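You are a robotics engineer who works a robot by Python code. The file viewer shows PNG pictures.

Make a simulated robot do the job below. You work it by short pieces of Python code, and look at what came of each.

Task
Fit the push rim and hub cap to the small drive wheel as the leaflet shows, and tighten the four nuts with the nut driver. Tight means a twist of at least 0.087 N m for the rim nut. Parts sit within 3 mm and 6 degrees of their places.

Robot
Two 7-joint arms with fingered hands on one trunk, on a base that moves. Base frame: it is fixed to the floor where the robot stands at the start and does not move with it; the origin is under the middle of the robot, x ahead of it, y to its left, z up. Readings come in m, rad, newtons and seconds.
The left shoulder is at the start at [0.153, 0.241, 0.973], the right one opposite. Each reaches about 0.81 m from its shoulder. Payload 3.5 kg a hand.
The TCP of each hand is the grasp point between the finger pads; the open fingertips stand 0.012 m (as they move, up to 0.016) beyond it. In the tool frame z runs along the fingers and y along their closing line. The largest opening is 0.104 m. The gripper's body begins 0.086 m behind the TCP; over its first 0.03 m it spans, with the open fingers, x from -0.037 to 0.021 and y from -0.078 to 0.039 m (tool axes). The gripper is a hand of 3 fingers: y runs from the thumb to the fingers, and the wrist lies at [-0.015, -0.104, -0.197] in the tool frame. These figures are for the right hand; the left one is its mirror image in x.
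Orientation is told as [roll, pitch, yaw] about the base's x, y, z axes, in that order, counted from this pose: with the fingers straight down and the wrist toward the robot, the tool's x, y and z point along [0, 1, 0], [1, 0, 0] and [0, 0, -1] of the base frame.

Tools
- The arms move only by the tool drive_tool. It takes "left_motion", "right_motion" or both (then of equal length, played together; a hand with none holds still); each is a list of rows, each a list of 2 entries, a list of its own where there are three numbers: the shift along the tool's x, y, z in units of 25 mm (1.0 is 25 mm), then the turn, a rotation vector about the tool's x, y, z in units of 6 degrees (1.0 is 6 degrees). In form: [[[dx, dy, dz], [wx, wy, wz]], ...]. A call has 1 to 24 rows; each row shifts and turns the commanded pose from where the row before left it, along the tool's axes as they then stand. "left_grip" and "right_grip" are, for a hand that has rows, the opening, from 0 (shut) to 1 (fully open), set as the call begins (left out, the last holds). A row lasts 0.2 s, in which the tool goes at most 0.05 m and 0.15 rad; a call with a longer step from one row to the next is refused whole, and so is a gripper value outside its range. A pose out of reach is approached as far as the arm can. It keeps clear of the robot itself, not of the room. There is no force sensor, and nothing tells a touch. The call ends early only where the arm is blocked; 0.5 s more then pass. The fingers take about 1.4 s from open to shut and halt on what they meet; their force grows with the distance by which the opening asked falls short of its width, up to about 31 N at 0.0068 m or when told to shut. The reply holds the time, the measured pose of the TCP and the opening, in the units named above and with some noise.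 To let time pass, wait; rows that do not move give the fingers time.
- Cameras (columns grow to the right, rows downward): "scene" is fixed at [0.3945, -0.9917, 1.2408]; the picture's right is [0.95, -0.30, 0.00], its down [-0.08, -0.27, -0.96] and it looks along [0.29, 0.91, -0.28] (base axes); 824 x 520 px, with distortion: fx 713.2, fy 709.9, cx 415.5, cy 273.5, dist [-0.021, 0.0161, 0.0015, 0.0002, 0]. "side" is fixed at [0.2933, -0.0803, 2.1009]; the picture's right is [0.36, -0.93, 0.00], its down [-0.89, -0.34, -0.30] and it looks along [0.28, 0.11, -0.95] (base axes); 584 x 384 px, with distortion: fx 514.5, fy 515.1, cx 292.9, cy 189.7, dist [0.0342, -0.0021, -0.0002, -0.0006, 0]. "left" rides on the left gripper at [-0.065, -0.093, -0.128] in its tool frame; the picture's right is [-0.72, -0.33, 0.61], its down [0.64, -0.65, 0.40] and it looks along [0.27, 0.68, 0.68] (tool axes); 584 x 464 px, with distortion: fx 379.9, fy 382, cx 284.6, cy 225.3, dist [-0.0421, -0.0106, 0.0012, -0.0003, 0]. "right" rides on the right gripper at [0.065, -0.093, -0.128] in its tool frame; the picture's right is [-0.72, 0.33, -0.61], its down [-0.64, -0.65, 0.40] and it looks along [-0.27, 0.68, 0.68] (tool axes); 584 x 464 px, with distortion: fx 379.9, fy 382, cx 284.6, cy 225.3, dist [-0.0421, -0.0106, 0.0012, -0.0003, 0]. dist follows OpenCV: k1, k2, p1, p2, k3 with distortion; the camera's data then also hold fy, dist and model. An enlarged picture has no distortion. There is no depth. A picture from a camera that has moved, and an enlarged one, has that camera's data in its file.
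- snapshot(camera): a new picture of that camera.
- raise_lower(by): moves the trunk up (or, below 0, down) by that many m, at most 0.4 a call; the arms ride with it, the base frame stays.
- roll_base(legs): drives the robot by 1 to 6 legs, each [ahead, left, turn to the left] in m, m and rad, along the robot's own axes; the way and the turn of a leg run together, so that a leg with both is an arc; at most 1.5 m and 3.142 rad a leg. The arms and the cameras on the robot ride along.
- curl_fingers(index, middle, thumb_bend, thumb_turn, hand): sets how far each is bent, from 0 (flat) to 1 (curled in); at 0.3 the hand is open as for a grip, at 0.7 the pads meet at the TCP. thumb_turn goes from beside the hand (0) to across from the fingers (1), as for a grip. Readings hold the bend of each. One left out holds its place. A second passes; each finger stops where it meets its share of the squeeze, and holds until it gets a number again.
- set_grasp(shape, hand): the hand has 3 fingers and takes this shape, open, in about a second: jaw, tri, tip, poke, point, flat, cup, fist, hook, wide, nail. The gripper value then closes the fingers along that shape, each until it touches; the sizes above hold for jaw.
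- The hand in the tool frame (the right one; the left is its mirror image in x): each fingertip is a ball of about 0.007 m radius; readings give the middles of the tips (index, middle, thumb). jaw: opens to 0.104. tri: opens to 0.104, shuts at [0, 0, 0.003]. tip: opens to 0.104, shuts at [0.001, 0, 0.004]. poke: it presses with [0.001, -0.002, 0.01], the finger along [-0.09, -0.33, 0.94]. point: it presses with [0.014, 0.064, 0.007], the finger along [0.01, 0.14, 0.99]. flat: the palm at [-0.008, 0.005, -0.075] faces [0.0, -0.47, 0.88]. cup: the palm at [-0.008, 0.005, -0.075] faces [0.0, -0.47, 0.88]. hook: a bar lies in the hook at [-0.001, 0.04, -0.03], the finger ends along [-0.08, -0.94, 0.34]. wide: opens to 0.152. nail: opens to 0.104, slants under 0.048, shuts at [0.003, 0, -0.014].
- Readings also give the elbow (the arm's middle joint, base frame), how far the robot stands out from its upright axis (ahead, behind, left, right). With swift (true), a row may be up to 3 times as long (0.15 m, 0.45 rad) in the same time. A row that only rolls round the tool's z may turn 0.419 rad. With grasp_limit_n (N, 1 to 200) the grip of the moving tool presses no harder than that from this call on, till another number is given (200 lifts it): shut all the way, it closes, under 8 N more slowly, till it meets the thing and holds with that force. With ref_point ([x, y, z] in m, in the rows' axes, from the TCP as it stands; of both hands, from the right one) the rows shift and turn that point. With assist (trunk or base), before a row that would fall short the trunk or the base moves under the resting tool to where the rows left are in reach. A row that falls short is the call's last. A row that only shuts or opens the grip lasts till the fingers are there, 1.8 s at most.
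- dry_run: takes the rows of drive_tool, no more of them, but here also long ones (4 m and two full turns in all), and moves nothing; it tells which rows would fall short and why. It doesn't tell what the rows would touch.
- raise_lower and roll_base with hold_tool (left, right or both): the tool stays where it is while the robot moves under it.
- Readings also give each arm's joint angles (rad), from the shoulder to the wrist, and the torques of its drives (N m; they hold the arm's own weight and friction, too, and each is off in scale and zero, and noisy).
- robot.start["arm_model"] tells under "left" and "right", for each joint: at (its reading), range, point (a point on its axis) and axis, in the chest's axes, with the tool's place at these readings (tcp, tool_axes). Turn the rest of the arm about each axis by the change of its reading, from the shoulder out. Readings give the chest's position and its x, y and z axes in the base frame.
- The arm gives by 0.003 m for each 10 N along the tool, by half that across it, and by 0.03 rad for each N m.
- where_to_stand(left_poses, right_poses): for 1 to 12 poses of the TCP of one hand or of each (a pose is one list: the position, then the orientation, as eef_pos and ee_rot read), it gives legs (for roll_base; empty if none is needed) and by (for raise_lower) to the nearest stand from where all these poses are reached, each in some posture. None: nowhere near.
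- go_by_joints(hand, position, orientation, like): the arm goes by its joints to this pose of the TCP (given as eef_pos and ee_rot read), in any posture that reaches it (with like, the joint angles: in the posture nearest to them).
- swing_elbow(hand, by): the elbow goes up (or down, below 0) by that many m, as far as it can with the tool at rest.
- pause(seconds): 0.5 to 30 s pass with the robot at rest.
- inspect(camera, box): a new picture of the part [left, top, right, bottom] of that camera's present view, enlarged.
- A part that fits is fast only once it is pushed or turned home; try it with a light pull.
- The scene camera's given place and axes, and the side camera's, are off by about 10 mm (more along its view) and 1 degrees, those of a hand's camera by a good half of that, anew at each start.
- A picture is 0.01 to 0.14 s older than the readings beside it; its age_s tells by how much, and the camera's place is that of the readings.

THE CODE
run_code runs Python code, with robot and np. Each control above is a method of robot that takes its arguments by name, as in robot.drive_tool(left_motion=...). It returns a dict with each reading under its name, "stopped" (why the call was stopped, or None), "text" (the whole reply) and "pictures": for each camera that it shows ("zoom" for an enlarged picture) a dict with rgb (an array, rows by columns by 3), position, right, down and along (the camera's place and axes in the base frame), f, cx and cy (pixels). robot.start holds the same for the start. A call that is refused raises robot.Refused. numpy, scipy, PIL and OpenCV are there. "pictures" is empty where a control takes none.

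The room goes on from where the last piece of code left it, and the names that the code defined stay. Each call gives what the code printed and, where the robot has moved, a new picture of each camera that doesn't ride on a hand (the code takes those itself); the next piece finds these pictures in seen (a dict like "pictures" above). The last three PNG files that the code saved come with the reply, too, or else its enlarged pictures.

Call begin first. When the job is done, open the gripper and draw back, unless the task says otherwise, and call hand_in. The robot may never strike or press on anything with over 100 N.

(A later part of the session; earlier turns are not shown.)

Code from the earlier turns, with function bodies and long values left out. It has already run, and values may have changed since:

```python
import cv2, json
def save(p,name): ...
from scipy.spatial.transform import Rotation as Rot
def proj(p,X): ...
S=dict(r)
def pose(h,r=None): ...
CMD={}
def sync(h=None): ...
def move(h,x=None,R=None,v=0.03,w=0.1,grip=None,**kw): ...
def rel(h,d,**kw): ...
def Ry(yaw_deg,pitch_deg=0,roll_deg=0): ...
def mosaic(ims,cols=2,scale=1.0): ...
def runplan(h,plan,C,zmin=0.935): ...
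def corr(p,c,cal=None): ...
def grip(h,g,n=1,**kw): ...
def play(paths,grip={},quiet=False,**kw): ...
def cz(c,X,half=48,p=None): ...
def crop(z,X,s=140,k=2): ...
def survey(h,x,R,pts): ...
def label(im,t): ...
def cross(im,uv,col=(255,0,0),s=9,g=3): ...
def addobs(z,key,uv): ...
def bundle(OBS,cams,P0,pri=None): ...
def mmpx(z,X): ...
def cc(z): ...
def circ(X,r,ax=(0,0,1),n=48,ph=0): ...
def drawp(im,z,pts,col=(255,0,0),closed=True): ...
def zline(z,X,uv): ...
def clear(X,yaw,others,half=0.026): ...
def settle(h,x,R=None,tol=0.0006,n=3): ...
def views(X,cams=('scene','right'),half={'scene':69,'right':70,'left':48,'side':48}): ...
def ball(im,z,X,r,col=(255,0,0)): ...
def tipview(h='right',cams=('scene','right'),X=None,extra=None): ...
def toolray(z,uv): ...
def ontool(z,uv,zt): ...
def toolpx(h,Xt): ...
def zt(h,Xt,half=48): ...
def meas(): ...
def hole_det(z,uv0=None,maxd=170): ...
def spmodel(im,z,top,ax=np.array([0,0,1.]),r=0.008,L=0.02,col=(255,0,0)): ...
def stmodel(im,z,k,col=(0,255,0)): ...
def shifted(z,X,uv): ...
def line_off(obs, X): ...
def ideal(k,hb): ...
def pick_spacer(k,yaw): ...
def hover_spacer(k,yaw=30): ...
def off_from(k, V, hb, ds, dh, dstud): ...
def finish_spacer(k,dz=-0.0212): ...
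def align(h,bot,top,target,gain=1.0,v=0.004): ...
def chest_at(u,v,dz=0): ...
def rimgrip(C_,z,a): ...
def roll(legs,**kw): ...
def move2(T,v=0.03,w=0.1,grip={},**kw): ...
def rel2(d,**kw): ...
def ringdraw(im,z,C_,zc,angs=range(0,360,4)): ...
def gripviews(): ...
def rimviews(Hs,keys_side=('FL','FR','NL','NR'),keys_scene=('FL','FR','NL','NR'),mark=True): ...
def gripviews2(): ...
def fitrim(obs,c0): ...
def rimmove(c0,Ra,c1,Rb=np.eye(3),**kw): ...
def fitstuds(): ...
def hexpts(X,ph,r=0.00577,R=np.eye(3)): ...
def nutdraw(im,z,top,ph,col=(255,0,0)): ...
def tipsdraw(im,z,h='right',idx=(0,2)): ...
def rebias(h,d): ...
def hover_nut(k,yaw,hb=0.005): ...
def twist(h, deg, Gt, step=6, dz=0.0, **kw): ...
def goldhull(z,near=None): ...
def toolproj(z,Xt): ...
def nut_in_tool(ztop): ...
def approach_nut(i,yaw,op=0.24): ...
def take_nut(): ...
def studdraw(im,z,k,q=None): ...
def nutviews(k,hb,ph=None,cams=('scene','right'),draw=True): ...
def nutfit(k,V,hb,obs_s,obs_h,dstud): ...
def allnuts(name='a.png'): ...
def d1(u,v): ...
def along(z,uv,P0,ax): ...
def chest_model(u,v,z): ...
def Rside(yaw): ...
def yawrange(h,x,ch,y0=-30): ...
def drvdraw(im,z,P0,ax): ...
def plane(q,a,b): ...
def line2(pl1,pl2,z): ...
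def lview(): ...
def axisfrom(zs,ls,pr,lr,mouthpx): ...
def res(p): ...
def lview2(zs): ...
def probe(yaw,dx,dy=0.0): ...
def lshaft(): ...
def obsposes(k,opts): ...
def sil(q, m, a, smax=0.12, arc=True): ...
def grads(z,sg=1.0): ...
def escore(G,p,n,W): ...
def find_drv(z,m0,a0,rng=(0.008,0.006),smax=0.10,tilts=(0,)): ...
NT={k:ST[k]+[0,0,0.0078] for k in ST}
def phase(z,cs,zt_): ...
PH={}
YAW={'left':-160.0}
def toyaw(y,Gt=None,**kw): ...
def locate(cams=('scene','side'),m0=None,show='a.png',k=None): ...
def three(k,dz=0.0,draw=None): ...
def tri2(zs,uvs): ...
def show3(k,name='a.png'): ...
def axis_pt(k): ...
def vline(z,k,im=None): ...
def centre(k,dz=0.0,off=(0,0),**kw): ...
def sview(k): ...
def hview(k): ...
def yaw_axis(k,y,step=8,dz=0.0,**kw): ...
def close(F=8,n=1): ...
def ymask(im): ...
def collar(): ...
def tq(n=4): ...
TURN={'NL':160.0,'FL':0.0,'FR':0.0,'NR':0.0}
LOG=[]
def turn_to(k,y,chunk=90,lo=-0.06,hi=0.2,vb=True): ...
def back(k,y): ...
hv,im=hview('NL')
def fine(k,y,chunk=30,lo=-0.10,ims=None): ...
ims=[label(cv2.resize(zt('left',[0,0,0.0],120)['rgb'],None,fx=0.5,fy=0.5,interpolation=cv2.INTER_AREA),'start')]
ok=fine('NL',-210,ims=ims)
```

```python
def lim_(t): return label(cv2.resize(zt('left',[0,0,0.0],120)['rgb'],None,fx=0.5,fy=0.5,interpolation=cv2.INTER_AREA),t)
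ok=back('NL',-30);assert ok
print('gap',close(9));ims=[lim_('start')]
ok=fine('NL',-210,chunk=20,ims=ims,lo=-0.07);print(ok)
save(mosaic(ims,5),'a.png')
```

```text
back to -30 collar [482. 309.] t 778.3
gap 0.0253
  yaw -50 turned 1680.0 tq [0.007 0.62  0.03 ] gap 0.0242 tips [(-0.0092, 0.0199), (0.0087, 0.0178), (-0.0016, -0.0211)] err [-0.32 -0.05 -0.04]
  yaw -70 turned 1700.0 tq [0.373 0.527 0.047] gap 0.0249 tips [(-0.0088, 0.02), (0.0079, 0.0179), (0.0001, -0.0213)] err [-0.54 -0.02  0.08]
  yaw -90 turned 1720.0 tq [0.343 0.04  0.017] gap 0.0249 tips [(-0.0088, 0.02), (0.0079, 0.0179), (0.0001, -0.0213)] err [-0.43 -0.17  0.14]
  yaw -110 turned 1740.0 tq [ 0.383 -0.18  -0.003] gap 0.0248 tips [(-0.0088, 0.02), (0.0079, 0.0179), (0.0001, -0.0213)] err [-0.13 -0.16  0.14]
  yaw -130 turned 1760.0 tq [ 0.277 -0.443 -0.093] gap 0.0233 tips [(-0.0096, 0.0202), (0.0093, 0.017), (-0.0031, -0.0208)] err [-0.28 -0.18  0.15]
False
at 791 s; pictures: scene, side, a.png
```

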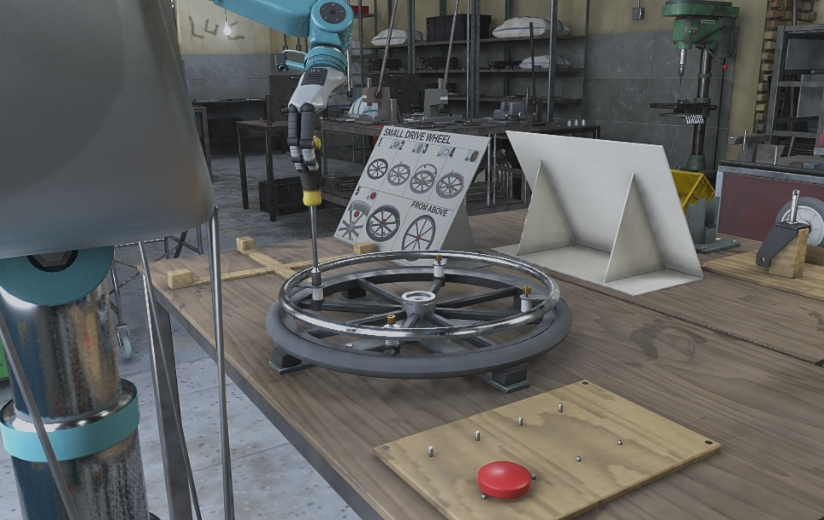

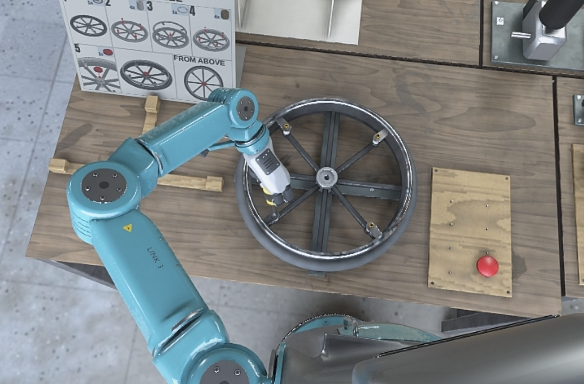

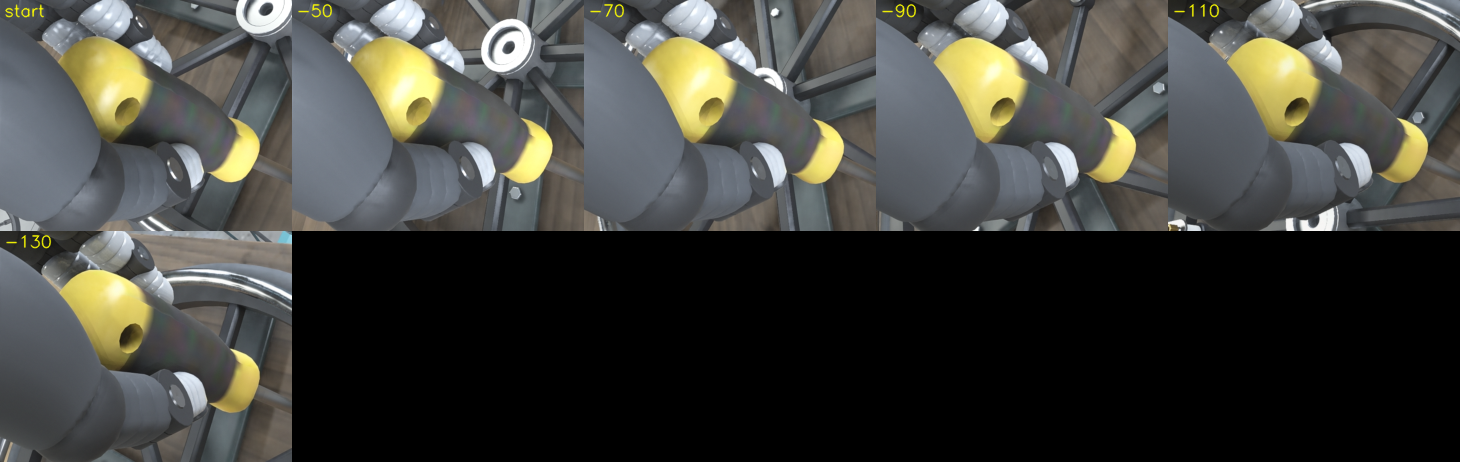

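```python
am=robot.start['arm_model']['left'];print(am.keys() if isinstance(am,dict) else type(am))
try:
    Rt=np.array(am['tool_axes']).T;J=am['joints'] if 'joints' in am else None
    if J is None: print(am)
    else:
        for j in J[4:]: print(Rt.T@np.array(j['axis']),Rt.T@(np.array(j['point'])-np.array(am['tcp'])))
except Exception as e: print(e,am)
print(tq(8).round(3))
grip('left',0.0,n=2,grasp_limit_n=13);print(tq(8).round(3),S['left_fingertips'])
ims=[lim_('13N')]
for i in range(2):
    y1=YAW['left']-5;yaw_axis('NL',y1,quiet=True,step=2.5);TURN['NL']+=5;t=tq(8);print(y1,t.round(3),S['left_fingertips'],S['left_finger_gap']);ims.append(lim_(str(y1)))
    if t[6]<-0.16:break
save(mosaic(ims,5),'a.png')
```

```text
dict_keys(['at', 'range', 'point', 'axis', 'slides', 'tcp', 'tool_axes'])
{'at': [2.72428, 0.08535, -1.10357, 0.84753, 1.33884, -2.0101, 0.74019], 'range': [[-1.15192, 2.96706], [-0.40143, 2.56563], [-2.56563, 2.56563], [0.03491, 2.51327], [-2.86234, 2.86234], [-2.00713, 2.00713], [-3.00197, 3.00197]], 'point': [[0.02, 0.1735, 0.0], [0.02, 0.2405, 0.0], [0.0565, 0.2482, 0.0824], [0.1309, 0.2406, 0.282], [0.1452, 0.205, 0.3673], [0.1417, 0.0894, 0.5172], [0.1888, 0.0895, 0.4888]], 'axis': [[0.0, -1.0, 0.0], [-0.9142, 0.0, 0.4053], [-0.4039, -0.0852, -0.9108], [0.8318, -0.4487, -0.3268], [0.0182, 0.6105, -0.7918], [-0.3488, -0.7383, -0.5772], [-0.8558, -0.0001, 0.5173]], 'slides': [False, False, False, False, False, False, False], 'tcp': [0.3121, 0.0744, 0.373], 'tool_axes': [[-0.0001, 1.0, 0.0001], [0.9282, 0.0001, 0.3721], [0.3721, 0.0001, -0.9282]]}
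[11.94   0.625  5.786  0.197  0.27  -0.391 -0.092]
[12.343  0.386  6.008  0.35   0.365 -0.38  -0.114] [[-0.0096, 0.0202, 0.0045], [0.0077, 0.0181, 0.0031], [-0.0009, -0.021, 0.0029]]
-135 [12.152  0.314  5.872  0.239  0.34  -0.375 -0.116] [[-0.0096, 0.0202, 0.0045], [0.0077, 0.0181, 0.0031], [-0.0009, -0.021, 0.0029]] 0.0239
-140 [12.492  0.034  5.728  0.234  0.295 -0.346 -0.08 ] [[-0.009, 0.0191, 0.0037], [0.0079, 0.0177, 0.0038], [0.0007, -0.0205, 0.003]] 0.0242
at 802 s; pictures: scene, side, a.png
```

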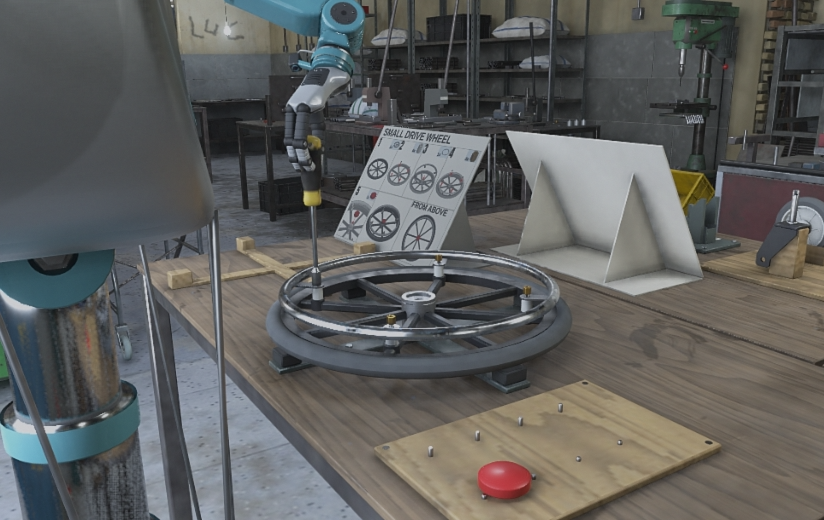

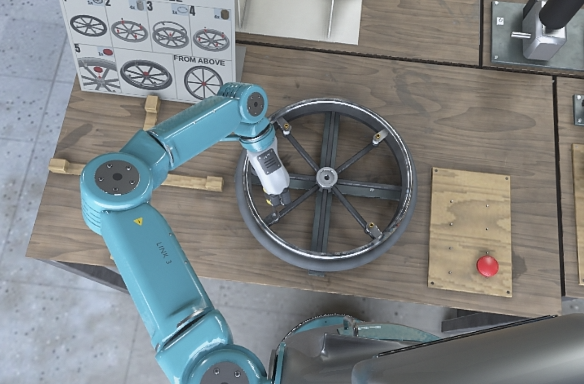

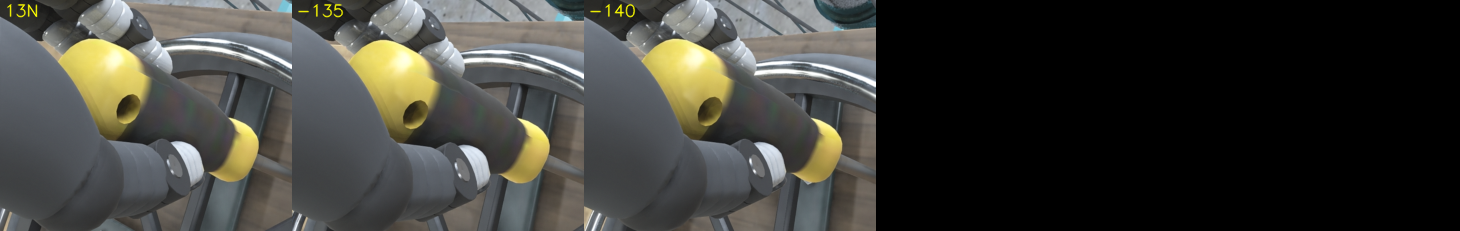

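```python
ims=[lim_('-140')]
for i in range(5):
    y1=YAW['left']-8;yaw_axis('NL',y1,quiet=True,step=2.7);TURN['NL']+=8;t=tq(6);print(y1,t.round(3),[tuple(p[:2]) for p in S['left_fingertips']],S['left_finger_gap']);ims.append(lim_(str(y1)))
    if t[6]<-0.17:break
save(mosaic(ims,3),'a.png');save(sview('NL'),'b.png')
```

```text
-148 [12.552  0.742  5.312  0.125  0.11  -0.775 -0.107] [(-0.0085, 0.0197), (0.0079, 0.0183), (-0.0031, -0.0195)] 0.0235
-156 [12.178  0.207  4.83   0.078  0.033 -0.408 -0.073] [(-0.009, 0.0187), (0.008, 0.0195), (0.001, -0.0203)] 0.0233
-164 [13.167  0.348  5.337 -0.127  0.    -0.672 -0.115] [(-0.0078, 0.0205), (0.0095, 0.0171), (-0.0027, -0.0208)] 0.024
-172 [13.382  0.153  5.303  0.06   0.137 -0.573 -0.092] [(-0.0087, 0.0194), (0.0089, 0.0179), (0.0011, -0.0197)] 0.0239
-180 [14.023  0.272  5.168 -0.235 -0.308 -0.72  -0.12 ] [(-0.0075, 0.0196), (0.0089, 0.0179), (-0.0006, -0.0205)] 0.0238
at 815 s; pictures: scene, side, a.png, b.png
```

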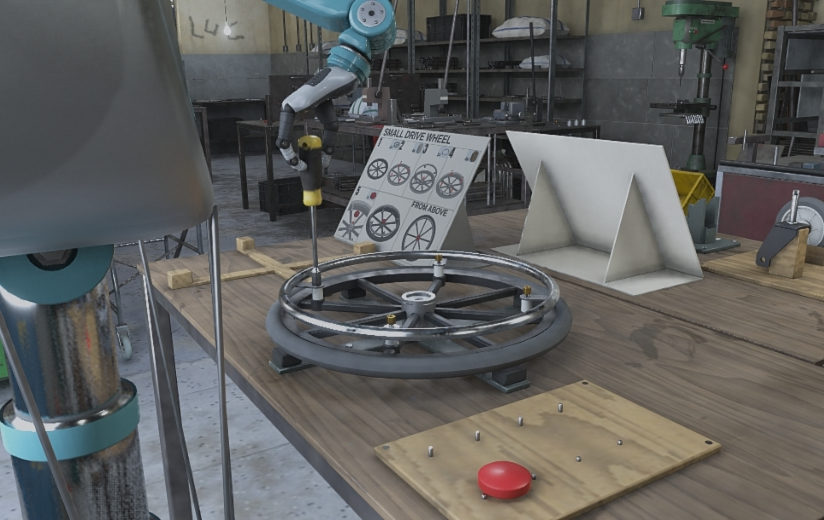

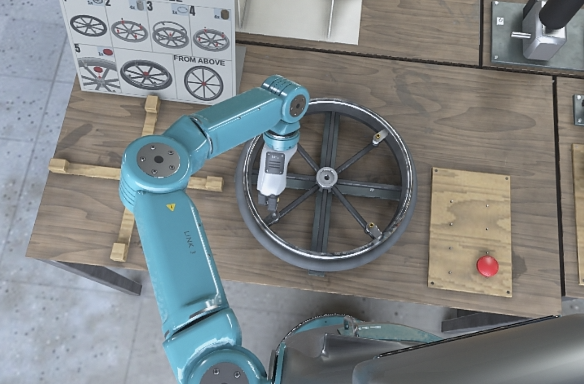

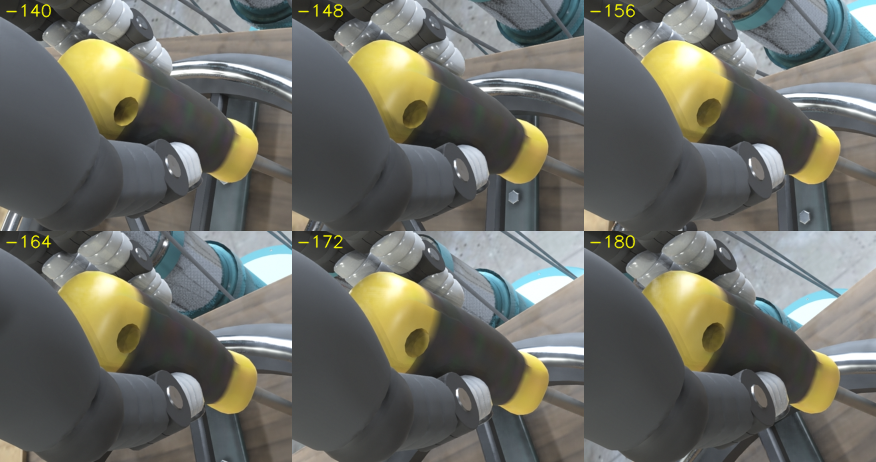

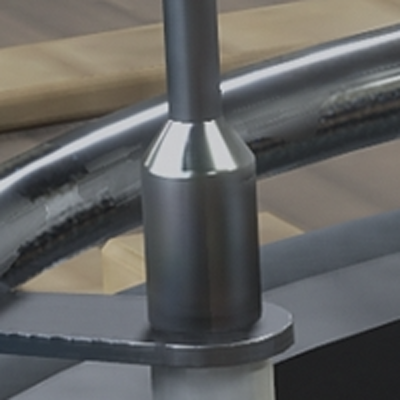

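```python
ims=[lim_('-180')]
for i in range(7):
    y1=YAW['left']+6;yaw_axis('NL',y1,quiet=True,step=3);TURN['NL']-=6;t=tq(6);print(y1,t.round(3),[tuple(p[:2]) for p in S['left_fingertips']],S['left_finger_gap']);ims.append(lim_(str(y1)))
save(mosaic(ims,4),'a.png');save(sview('NL'),'b.png')
```

```text
-174 [13.34   0.14   5.383 -0.155  0.158 -0.505 -0.057] [(-0.0086, 0.0189), (0.0089, 0.0179), (0.0018, -0.0213)] 0.0238
-168 [13.288 -0.19   5.64   0.182  0.407 -0.482  0.032] [(-0.0086, 0.0189), (0.0083, 0.0196), (0.0024, -0.0198)] 0.0229
-162 [13.19  -0.133  5.558 -0.088  0.43  -0.453  0.033] [(-0.0086, 0.0189), (0.0083, 0.0174), (-0.0004, -0.0205)] 0.0236
-156 [12.952 -0.02   5.557 -0.14   0.483 -0.352  0.138] [(-0.0086, 0.0189), (0.009, 0.0174), (0.001, -0.0201)] 0.0224
-150 [12.773  0.42   5.625 -0.037  0.482 -0.288  0.165] [(-0.0086, 0.0189), (0.0098, 0.0183), (0.0006, -0.019)] 0.0229
-144 [12.722  0.255  5.81  -0.113  0.525 -0.16   0.153] [(-0.0094, 0.0179), (0.0094, 0.0184), (0.0008, -0.0194)] 0.0233
-138 [11.108  0.378  5.172  0.245  0.47  -0.008  0.145] [(-0.0094, 0.0179), (0.0088, 0.0177), (-0.0019, -0.0204)] 0.0231
at 833 s; pictures: scene, side, a.png, b.png
```

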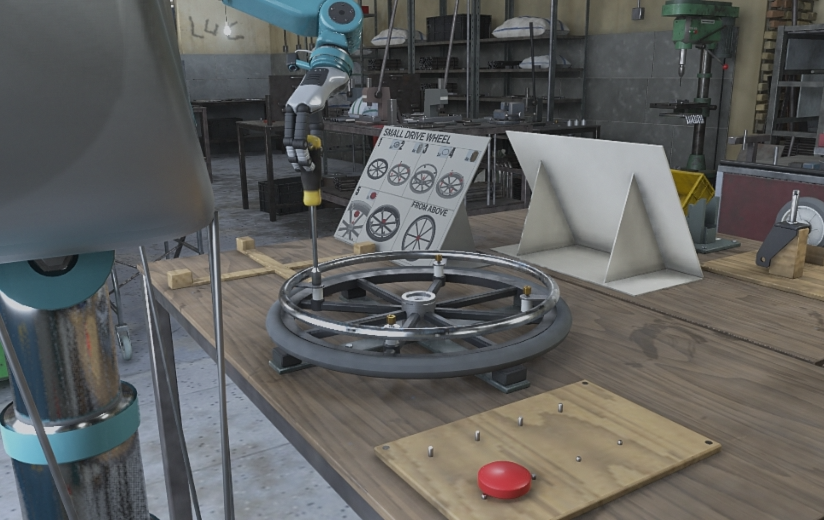

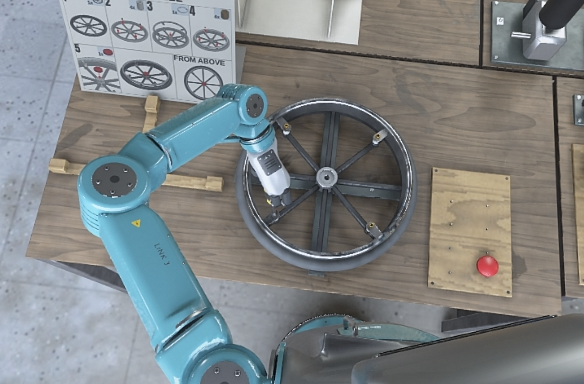

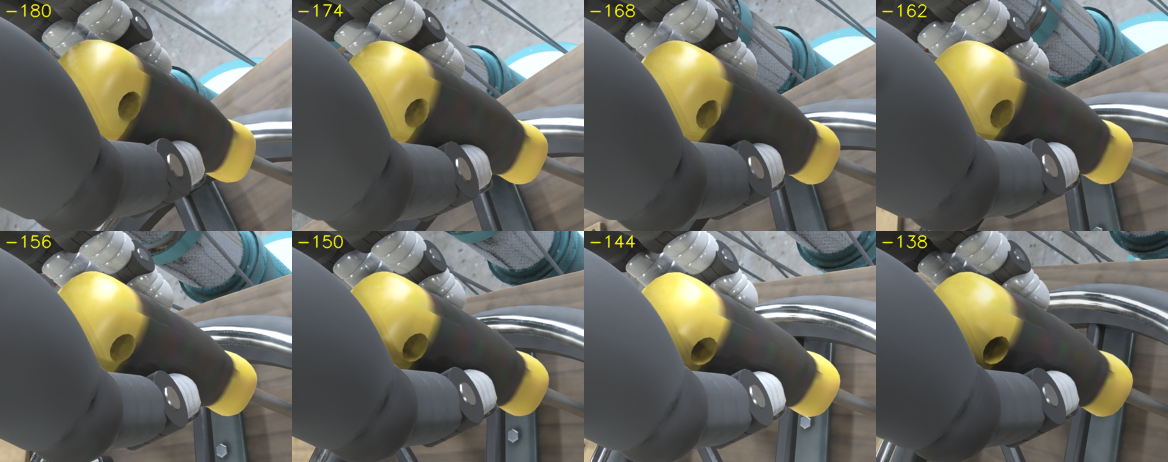

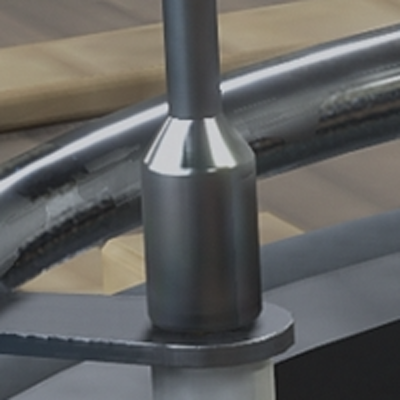

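```python
ims=[lim_('-138')]
for i in range(7):
    y1=YAW['left']-9;yaw_axis('NL',y1,quiet=True,step=3);TURN['NL']+=9;t=tq(6);print(y1,t.round(3),[tuple(p[:2]) for p in S['left_fingertips']],S['left_finger_gap']);ims.append(lim_(str(y1)))
    if t[6]<-0.2:break
save(mosaic(ims,4),'a.png');save(sview('NL'),'b.png')
```

```text
-147 [11.897 -0.28   5.292 -0.015  0.417 -0.273  0.03 ] [(-0.009, 0.0192), (0.0088, 0.0177), (-0.003, -0.0208)] 0.0236
-156 [12.81   0.025  5.497  0.282  0.41  -0.383 -0.015] [(-0.009, 0.0192), (0.0085, 0.0178), (-0.0008, -0.0201)] 0.0236
-165 [13.27   0.228  5.38   0.055  0.103 -0.61  -0.108] [(-0.009, 0.0192), (0.0085, 0.0179), (-0.003, -0.0201)] 0.0235
-174 [13.542 -0.38   5.472  0.162  0.263 -0.455 -0.067] [(-0.0091, 0.018), (0.0087, 0.0187), (0.0022, -0.0203)] 0.0227
-183 [13.828  0.095  5.485 -0.062  0.045 -0.592 -0.12 ] [(-0.0088, 0.0186), (0.0081, 0.0178), (-0.0034, -0.0202)] 0.0222
-192 [13.598 -0.575  5.31   0.14   0.127 -0.652 -0.142] [(-0.0088, 0.0187), (0.0088, 0.0179), (-0.0012, -0.0187)] 0.0241
-201 [15.148 -1.012  6.317  0.263  0.445 -1.013 -0.17 ] [(-0.0088, 0.0187), (0.0088, 0.0179), (0.0, -0.02)] 0.0241
at 852 s; pictures: scene, side, a.png, b.png
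```

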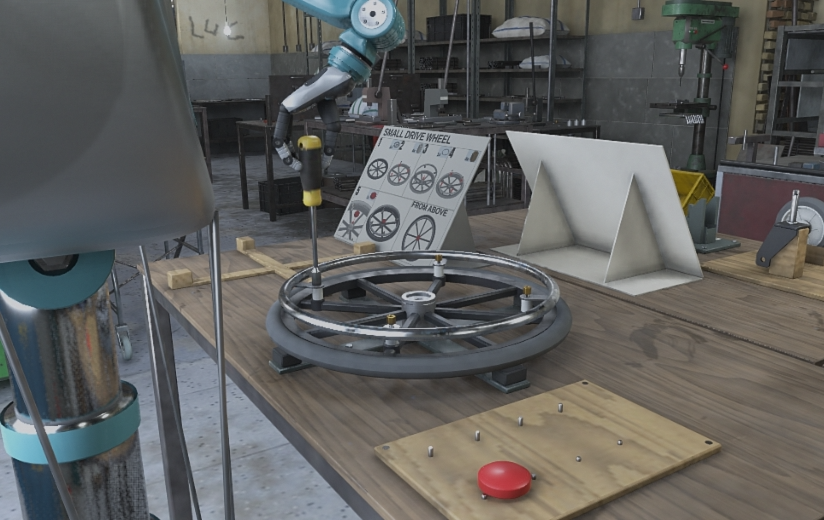

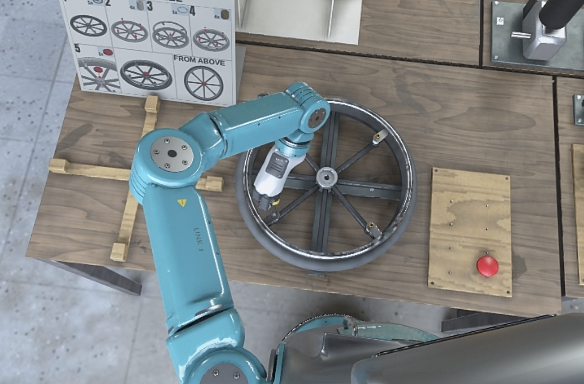

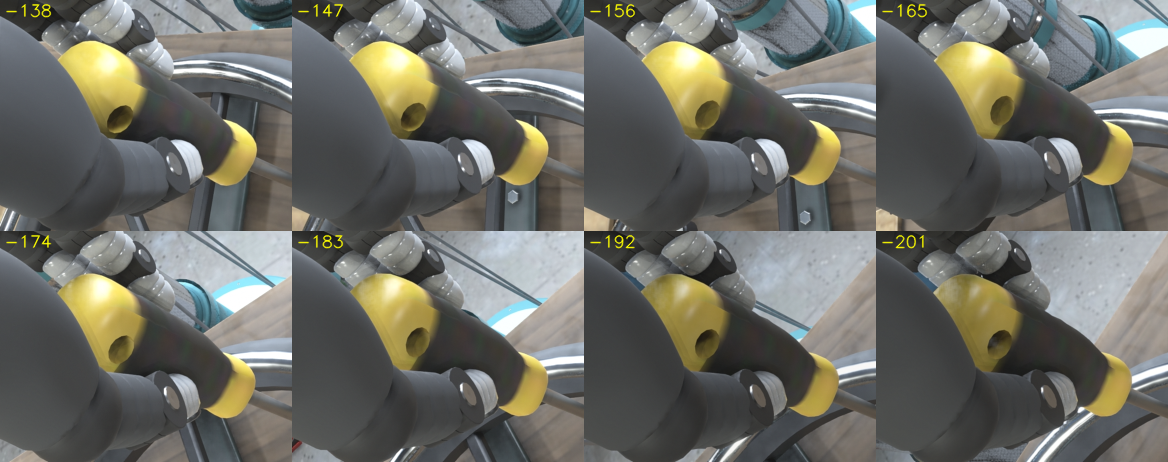

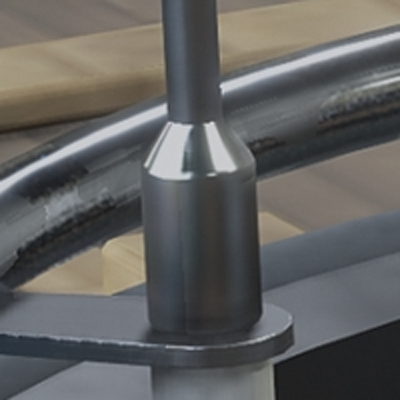

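```python
grip('left',0.36,n=2);grip('left',0.5,n=2);print('free',tq(6).round(3))
yaw_axis('NL',-196,quiet=True);rel('left',[0,0,-0.008],v=0.004)
c,z=collar();print(c)
print(close(9));grip('left',0.0,n=2,grasp_limit_n=14);print(S['left_finger_gap'],S['left_fingertips'])
ZSEAT=CMD['left'][0][2];print('z seated',ZSEAT)
l0=lview()[1];s0=sview('NL')
rel('left',[0,0,0.006],v=0.002);print(tq(2).round(2));s1=sview('NL')
rel('left',[0,0,0.014],v=0.003);print(tq(2).round(2));s2=sview('NL')
save(mosaic([s0,s1,s2],3),'a.png');save(mosaic([l0,lview()[1]],2),'b.png')
```

```text
free [13.447 -0.233  5.258  0.017  0.217 -0.535  0.033]
left at [0.5771 0.0735 1.1056] [0.003, -0.001, 3.105] err mm [0.4 0.7 0.8] deg [-0.17  0.06 -0.1 ] gap 0.0484
[457.231  311.0773]
0.0235
0.0227 [[-0.01, 0.0185, 0.0046], [0.0092, 0.0191, 0.0038], [0.0004, -0.0191, 0.0025]]
z seated 1.1047773848004236
left at [0.5777 0.072  1.1124] [0.003, -0.001, 3.105] err mm [ 1.  -0.8  1.6] deg [-0.17  0.06 -0.1 ] gap 0.0229
[13.99  0.12  5.44  0.04  0.28 -0.61  0.  ]
left at [0.5785 0.0753 1.1252] [0.003, -0.001, 3.105] err mm [1.8 2.5 0.4] deg [-0.17  0.06 -0.1 ] gap 0.0229
[13.88 -0.78  5.72 -0.1   0.35 -0.66  0.02]
at 865 s; pictures: scene, side, a.png, b.png
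```

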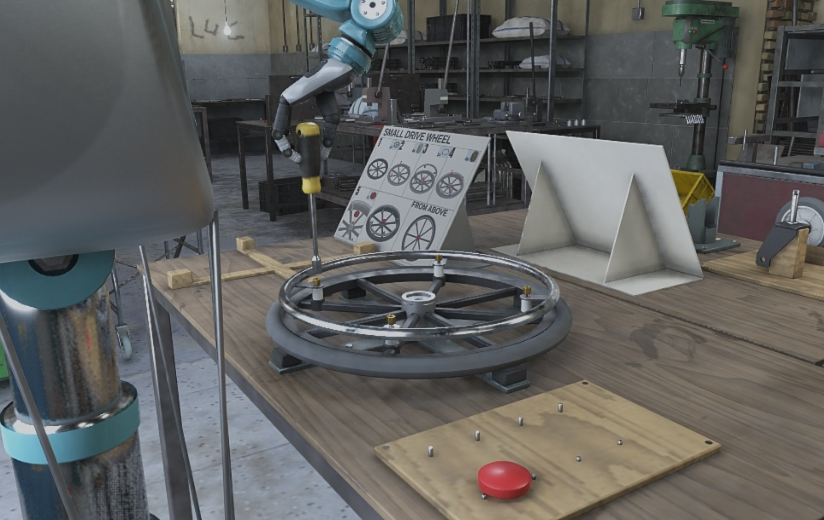

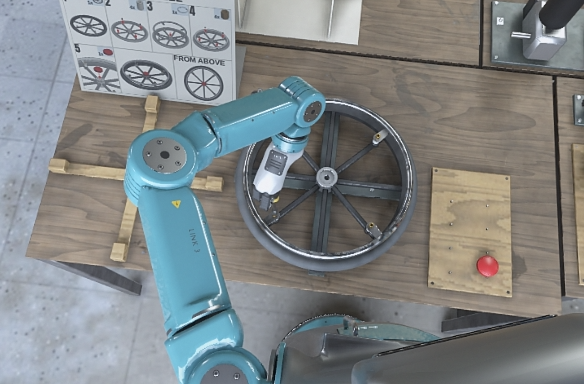

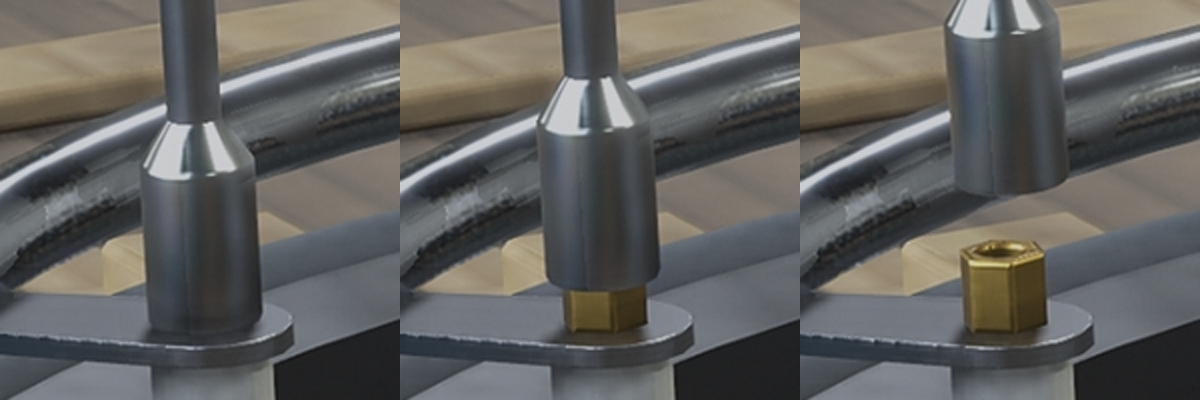

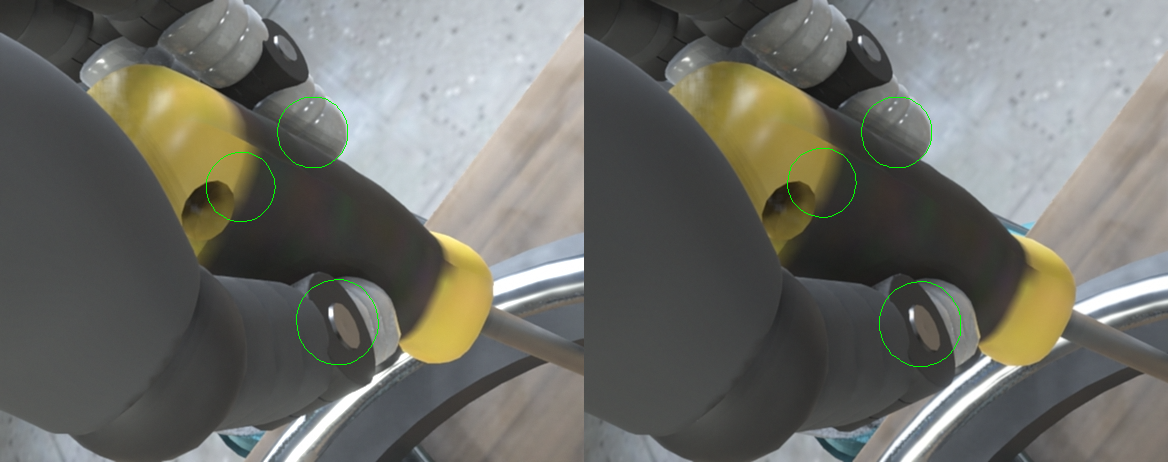

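```python
rel('left',[0,0,0.02],v=0.005,quiet=True)
NT['NL']=np.r_[NT['NL'][:2],0.9315]
def big(k,c='scene'):
    X=NT[k]-[0,0,0.004]
    return crop(cz(c,X,69 if c=='scene' else 48),X,100 if c=='scene' else 75,6 if c=='scene' else 8)
ZN=[big('NL'),big('FL'),big('FL','side')]
save(mosaic(ZN,3),'a.png')
```

```text
at 866 s; pictures: scene, side, a.png
```

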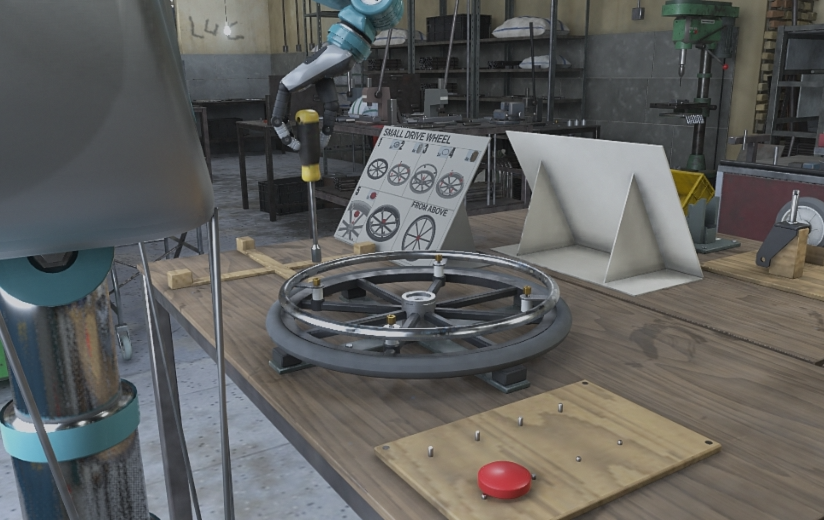

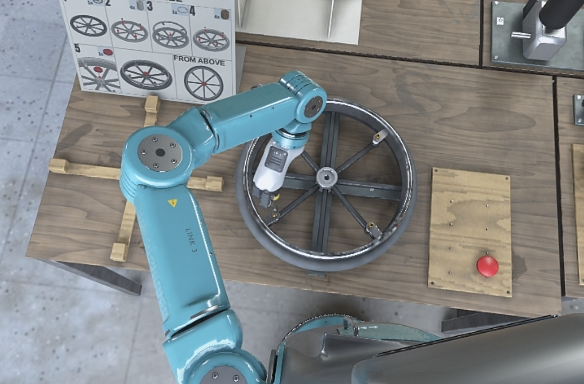

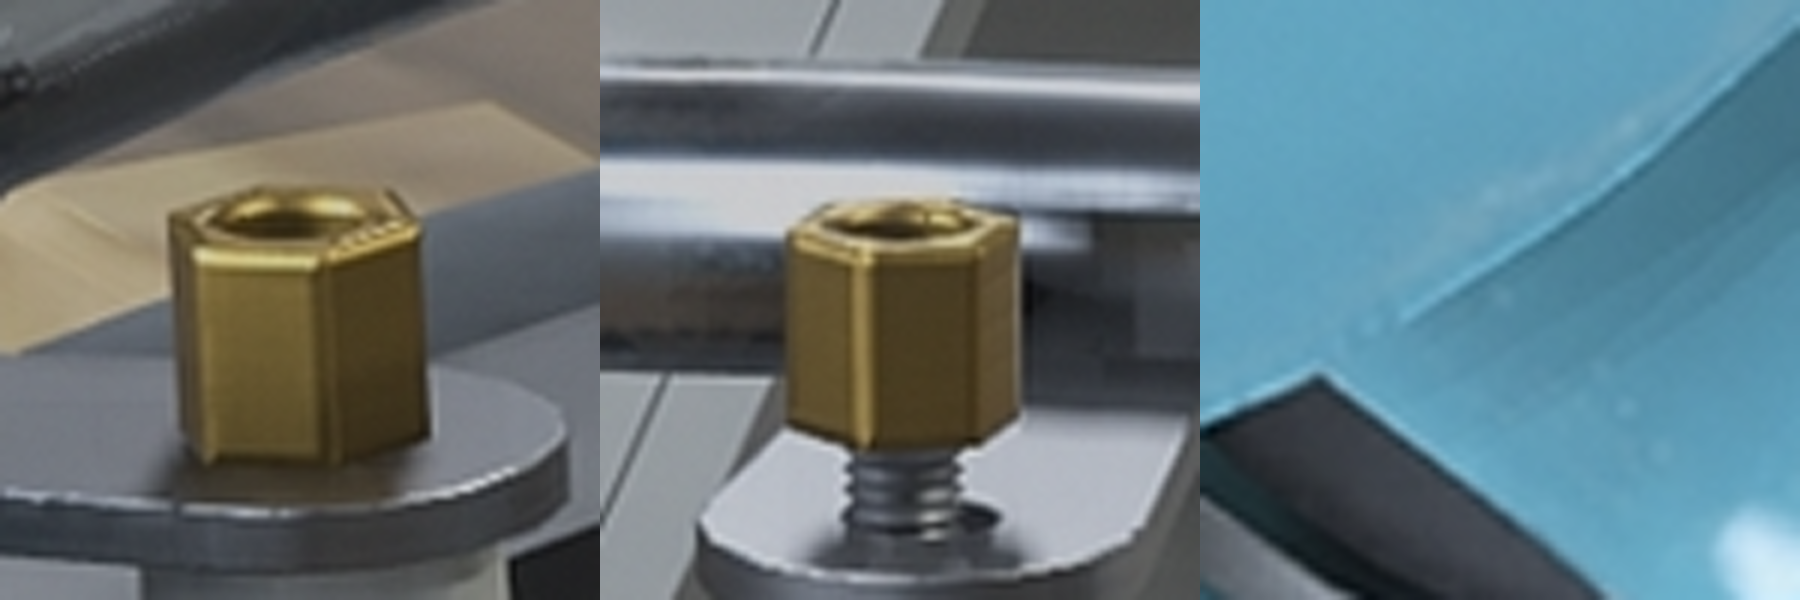

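```python
MT=np.array([0.001,-0.0005,ZSEAT+0.001-0.9215]);print(MT)
PH['FL']=35.0;PH['NL']=17.0
rel('left',[0,0,0.015],v=0.008,quiet=True)
toyaw(-54,quiet=True)
roll([[0.054,0,0]])
CMD['left']=(CMD['left'][0],Ry(-54))
def over(k,h,**kw):
    R=Ry(YAW['left']);return move('left',NT[k]+[0,0,h]-R@MT,R,**kw)
sync('left');over('FL',0.035,v=0.02)
over('FL',0.005,v=0.006)
print(S['left_joint angles'])
a,b,c=show3('FL')
```

```text
[ 0.001  -0.0005  0.1843]
base [ 0.2481 -0.3177] -0.13 None chest axes: [[0.9706, 0.2405, -0.0102], [-0.2405, 0.9706, -0.0001], [0.0099, 0.0025, 0.9999]]
left [-0.6  2.2  0.8]
right [-2.7  2.   0.6]
left at [0.8014 0.1262 1.1543] [-0.001, -0.004, -0.702] err mm [ 2.3 -0.3 -1.2] deg [-0.19 -0.14 -0.22] gap 0.0229
left at [0.8    0.1258 1.1255] [-0.005, 0.004, -0.704] err mm [ 0.9 -0.7 -0. ] deg [-0.07  0.36 -0.34] gap 0.0229
[1.417, 0.75, -1.761, 1.178, 2.033, -0.721, -0.773]
at 878 s; pictures: scene, side, a.png
```

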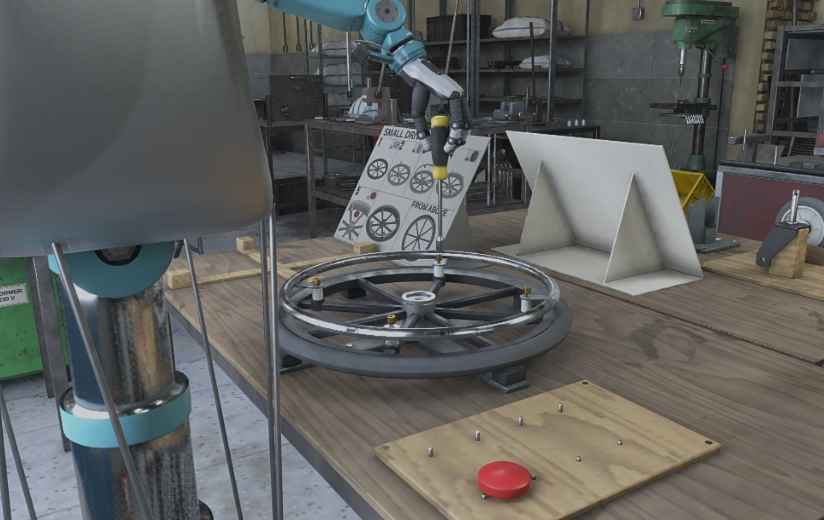

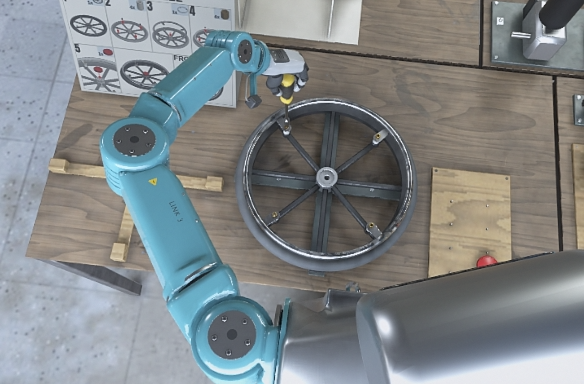

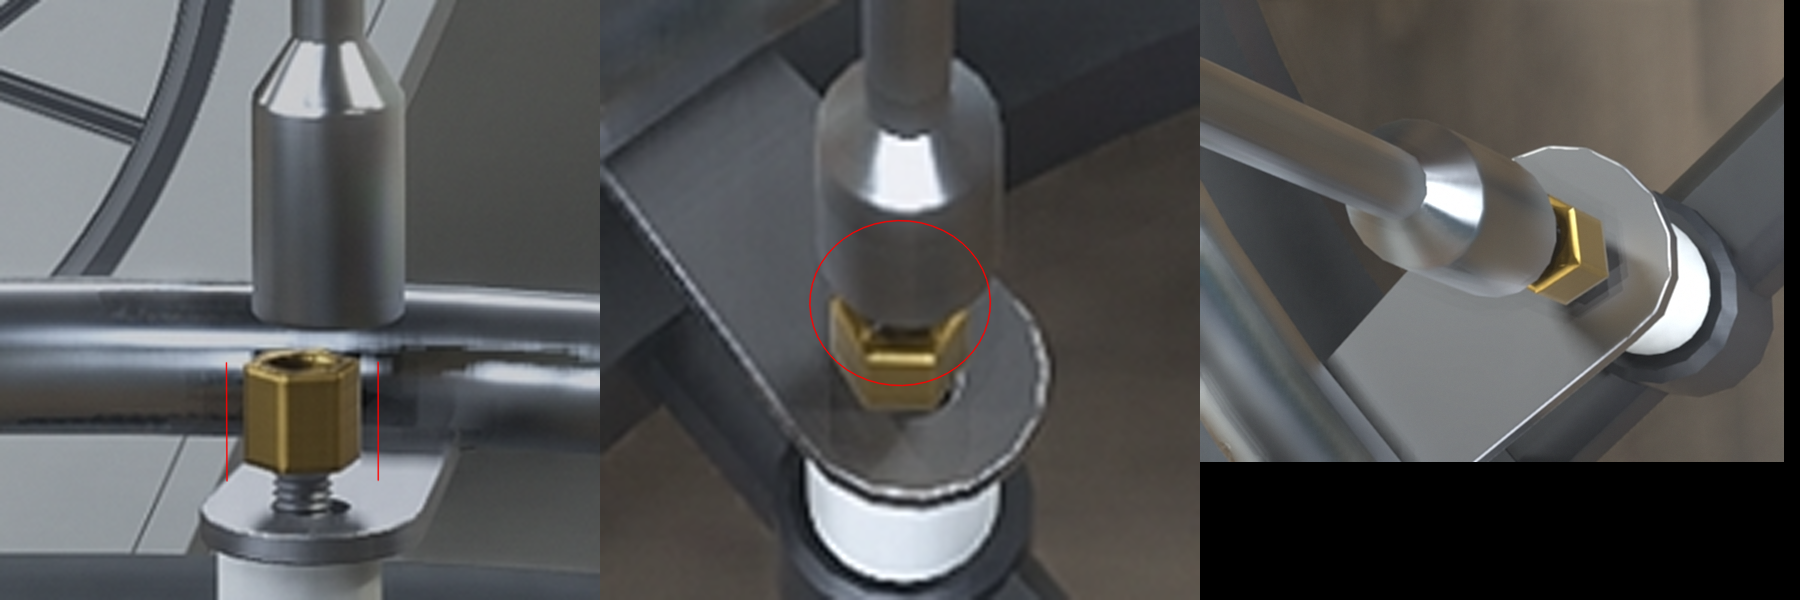

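```python
m=tri2([a,b],[(328.5,311),(308,244)]);d=m-NT['FL'];print(d*1e3,proj(cc(a),m),proj(cc(b),m))
rel('left',[-d[0],-d[1],-0.0025])
a,b,c=show3('FL')
```

```text
[3.0066 0.4221 4.749 ] [329.1182 310.7564] [307.5691 244.6702]
left at [0.7978 0.1258 1.1218] [-0.005, 0.004, -0.704] err mm [ 1.7 -0.2 -1.2] deg [-0.07  0.36 -0.34] gap 0.0229
at 878 s; pictures: scene, side, a.png
```

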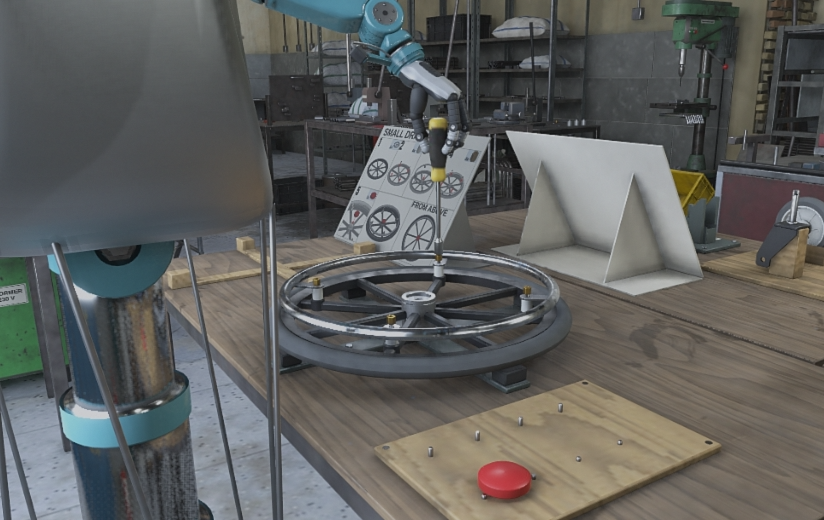

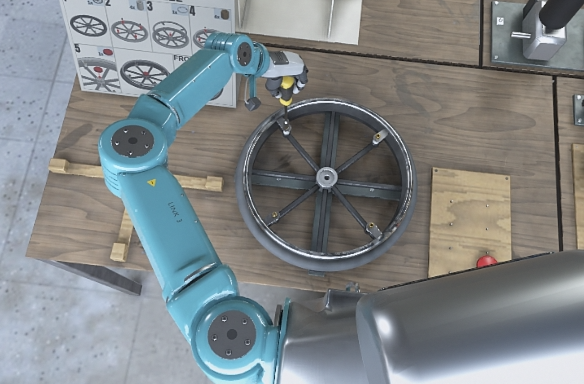

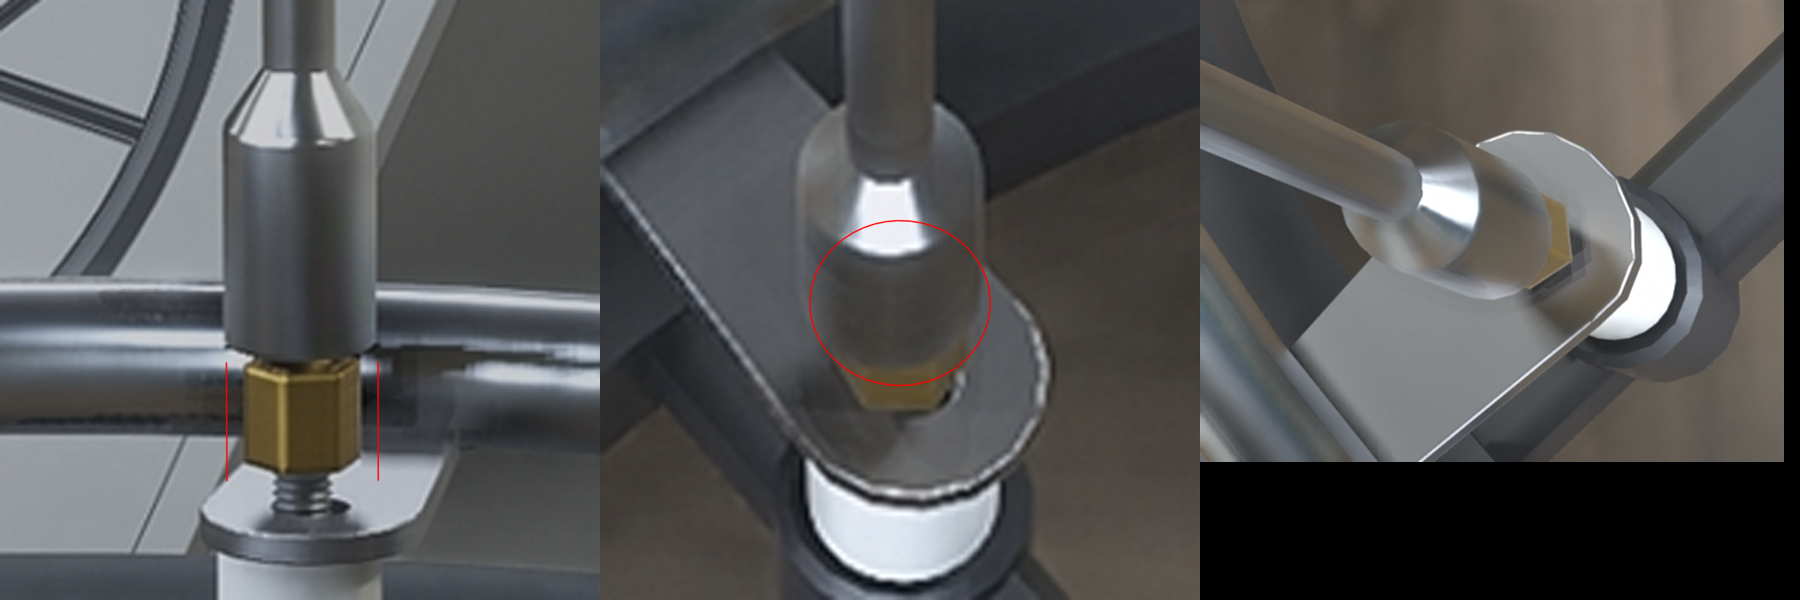

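```python
m=tri2([a,b],[(300.5,345),(290,288)]);d=m-NT['FL'];print(d*1e3,proj(cc(a),m),proj(cc(b),m))
rel('left',[-d[0],-d[1],0])
a,b,c=show3('FL','b.png')
rel('left',[0,0,-0.004],v=0.0013)
a,b,c=show3('FL');print(S['left_joint torques'])
```

```text
[0.2609 0.9571 1.4365] [300.8958 344.8448] [289.7255 288.4286]
left at [0.7973 0.1249 1.1221] [-0.005, 0.004, -0.704] err mm [ 1.4 -0.2 -0.9] deg [-0.07  0.36 -0.34] gap 0.0229
left at [0.8    0.1241 1.1199] [-0.005, 0.004, -0.704] err mm [ 4.1 -1.   0.9] deg [-0.07  0.36 -0.34] gap 0.0229
[14.23, 0.23, 6.43, 0.2, 0.35, 0.59, 0.08]
at 880 s; pictures: scene, side, b.png, a.png
```

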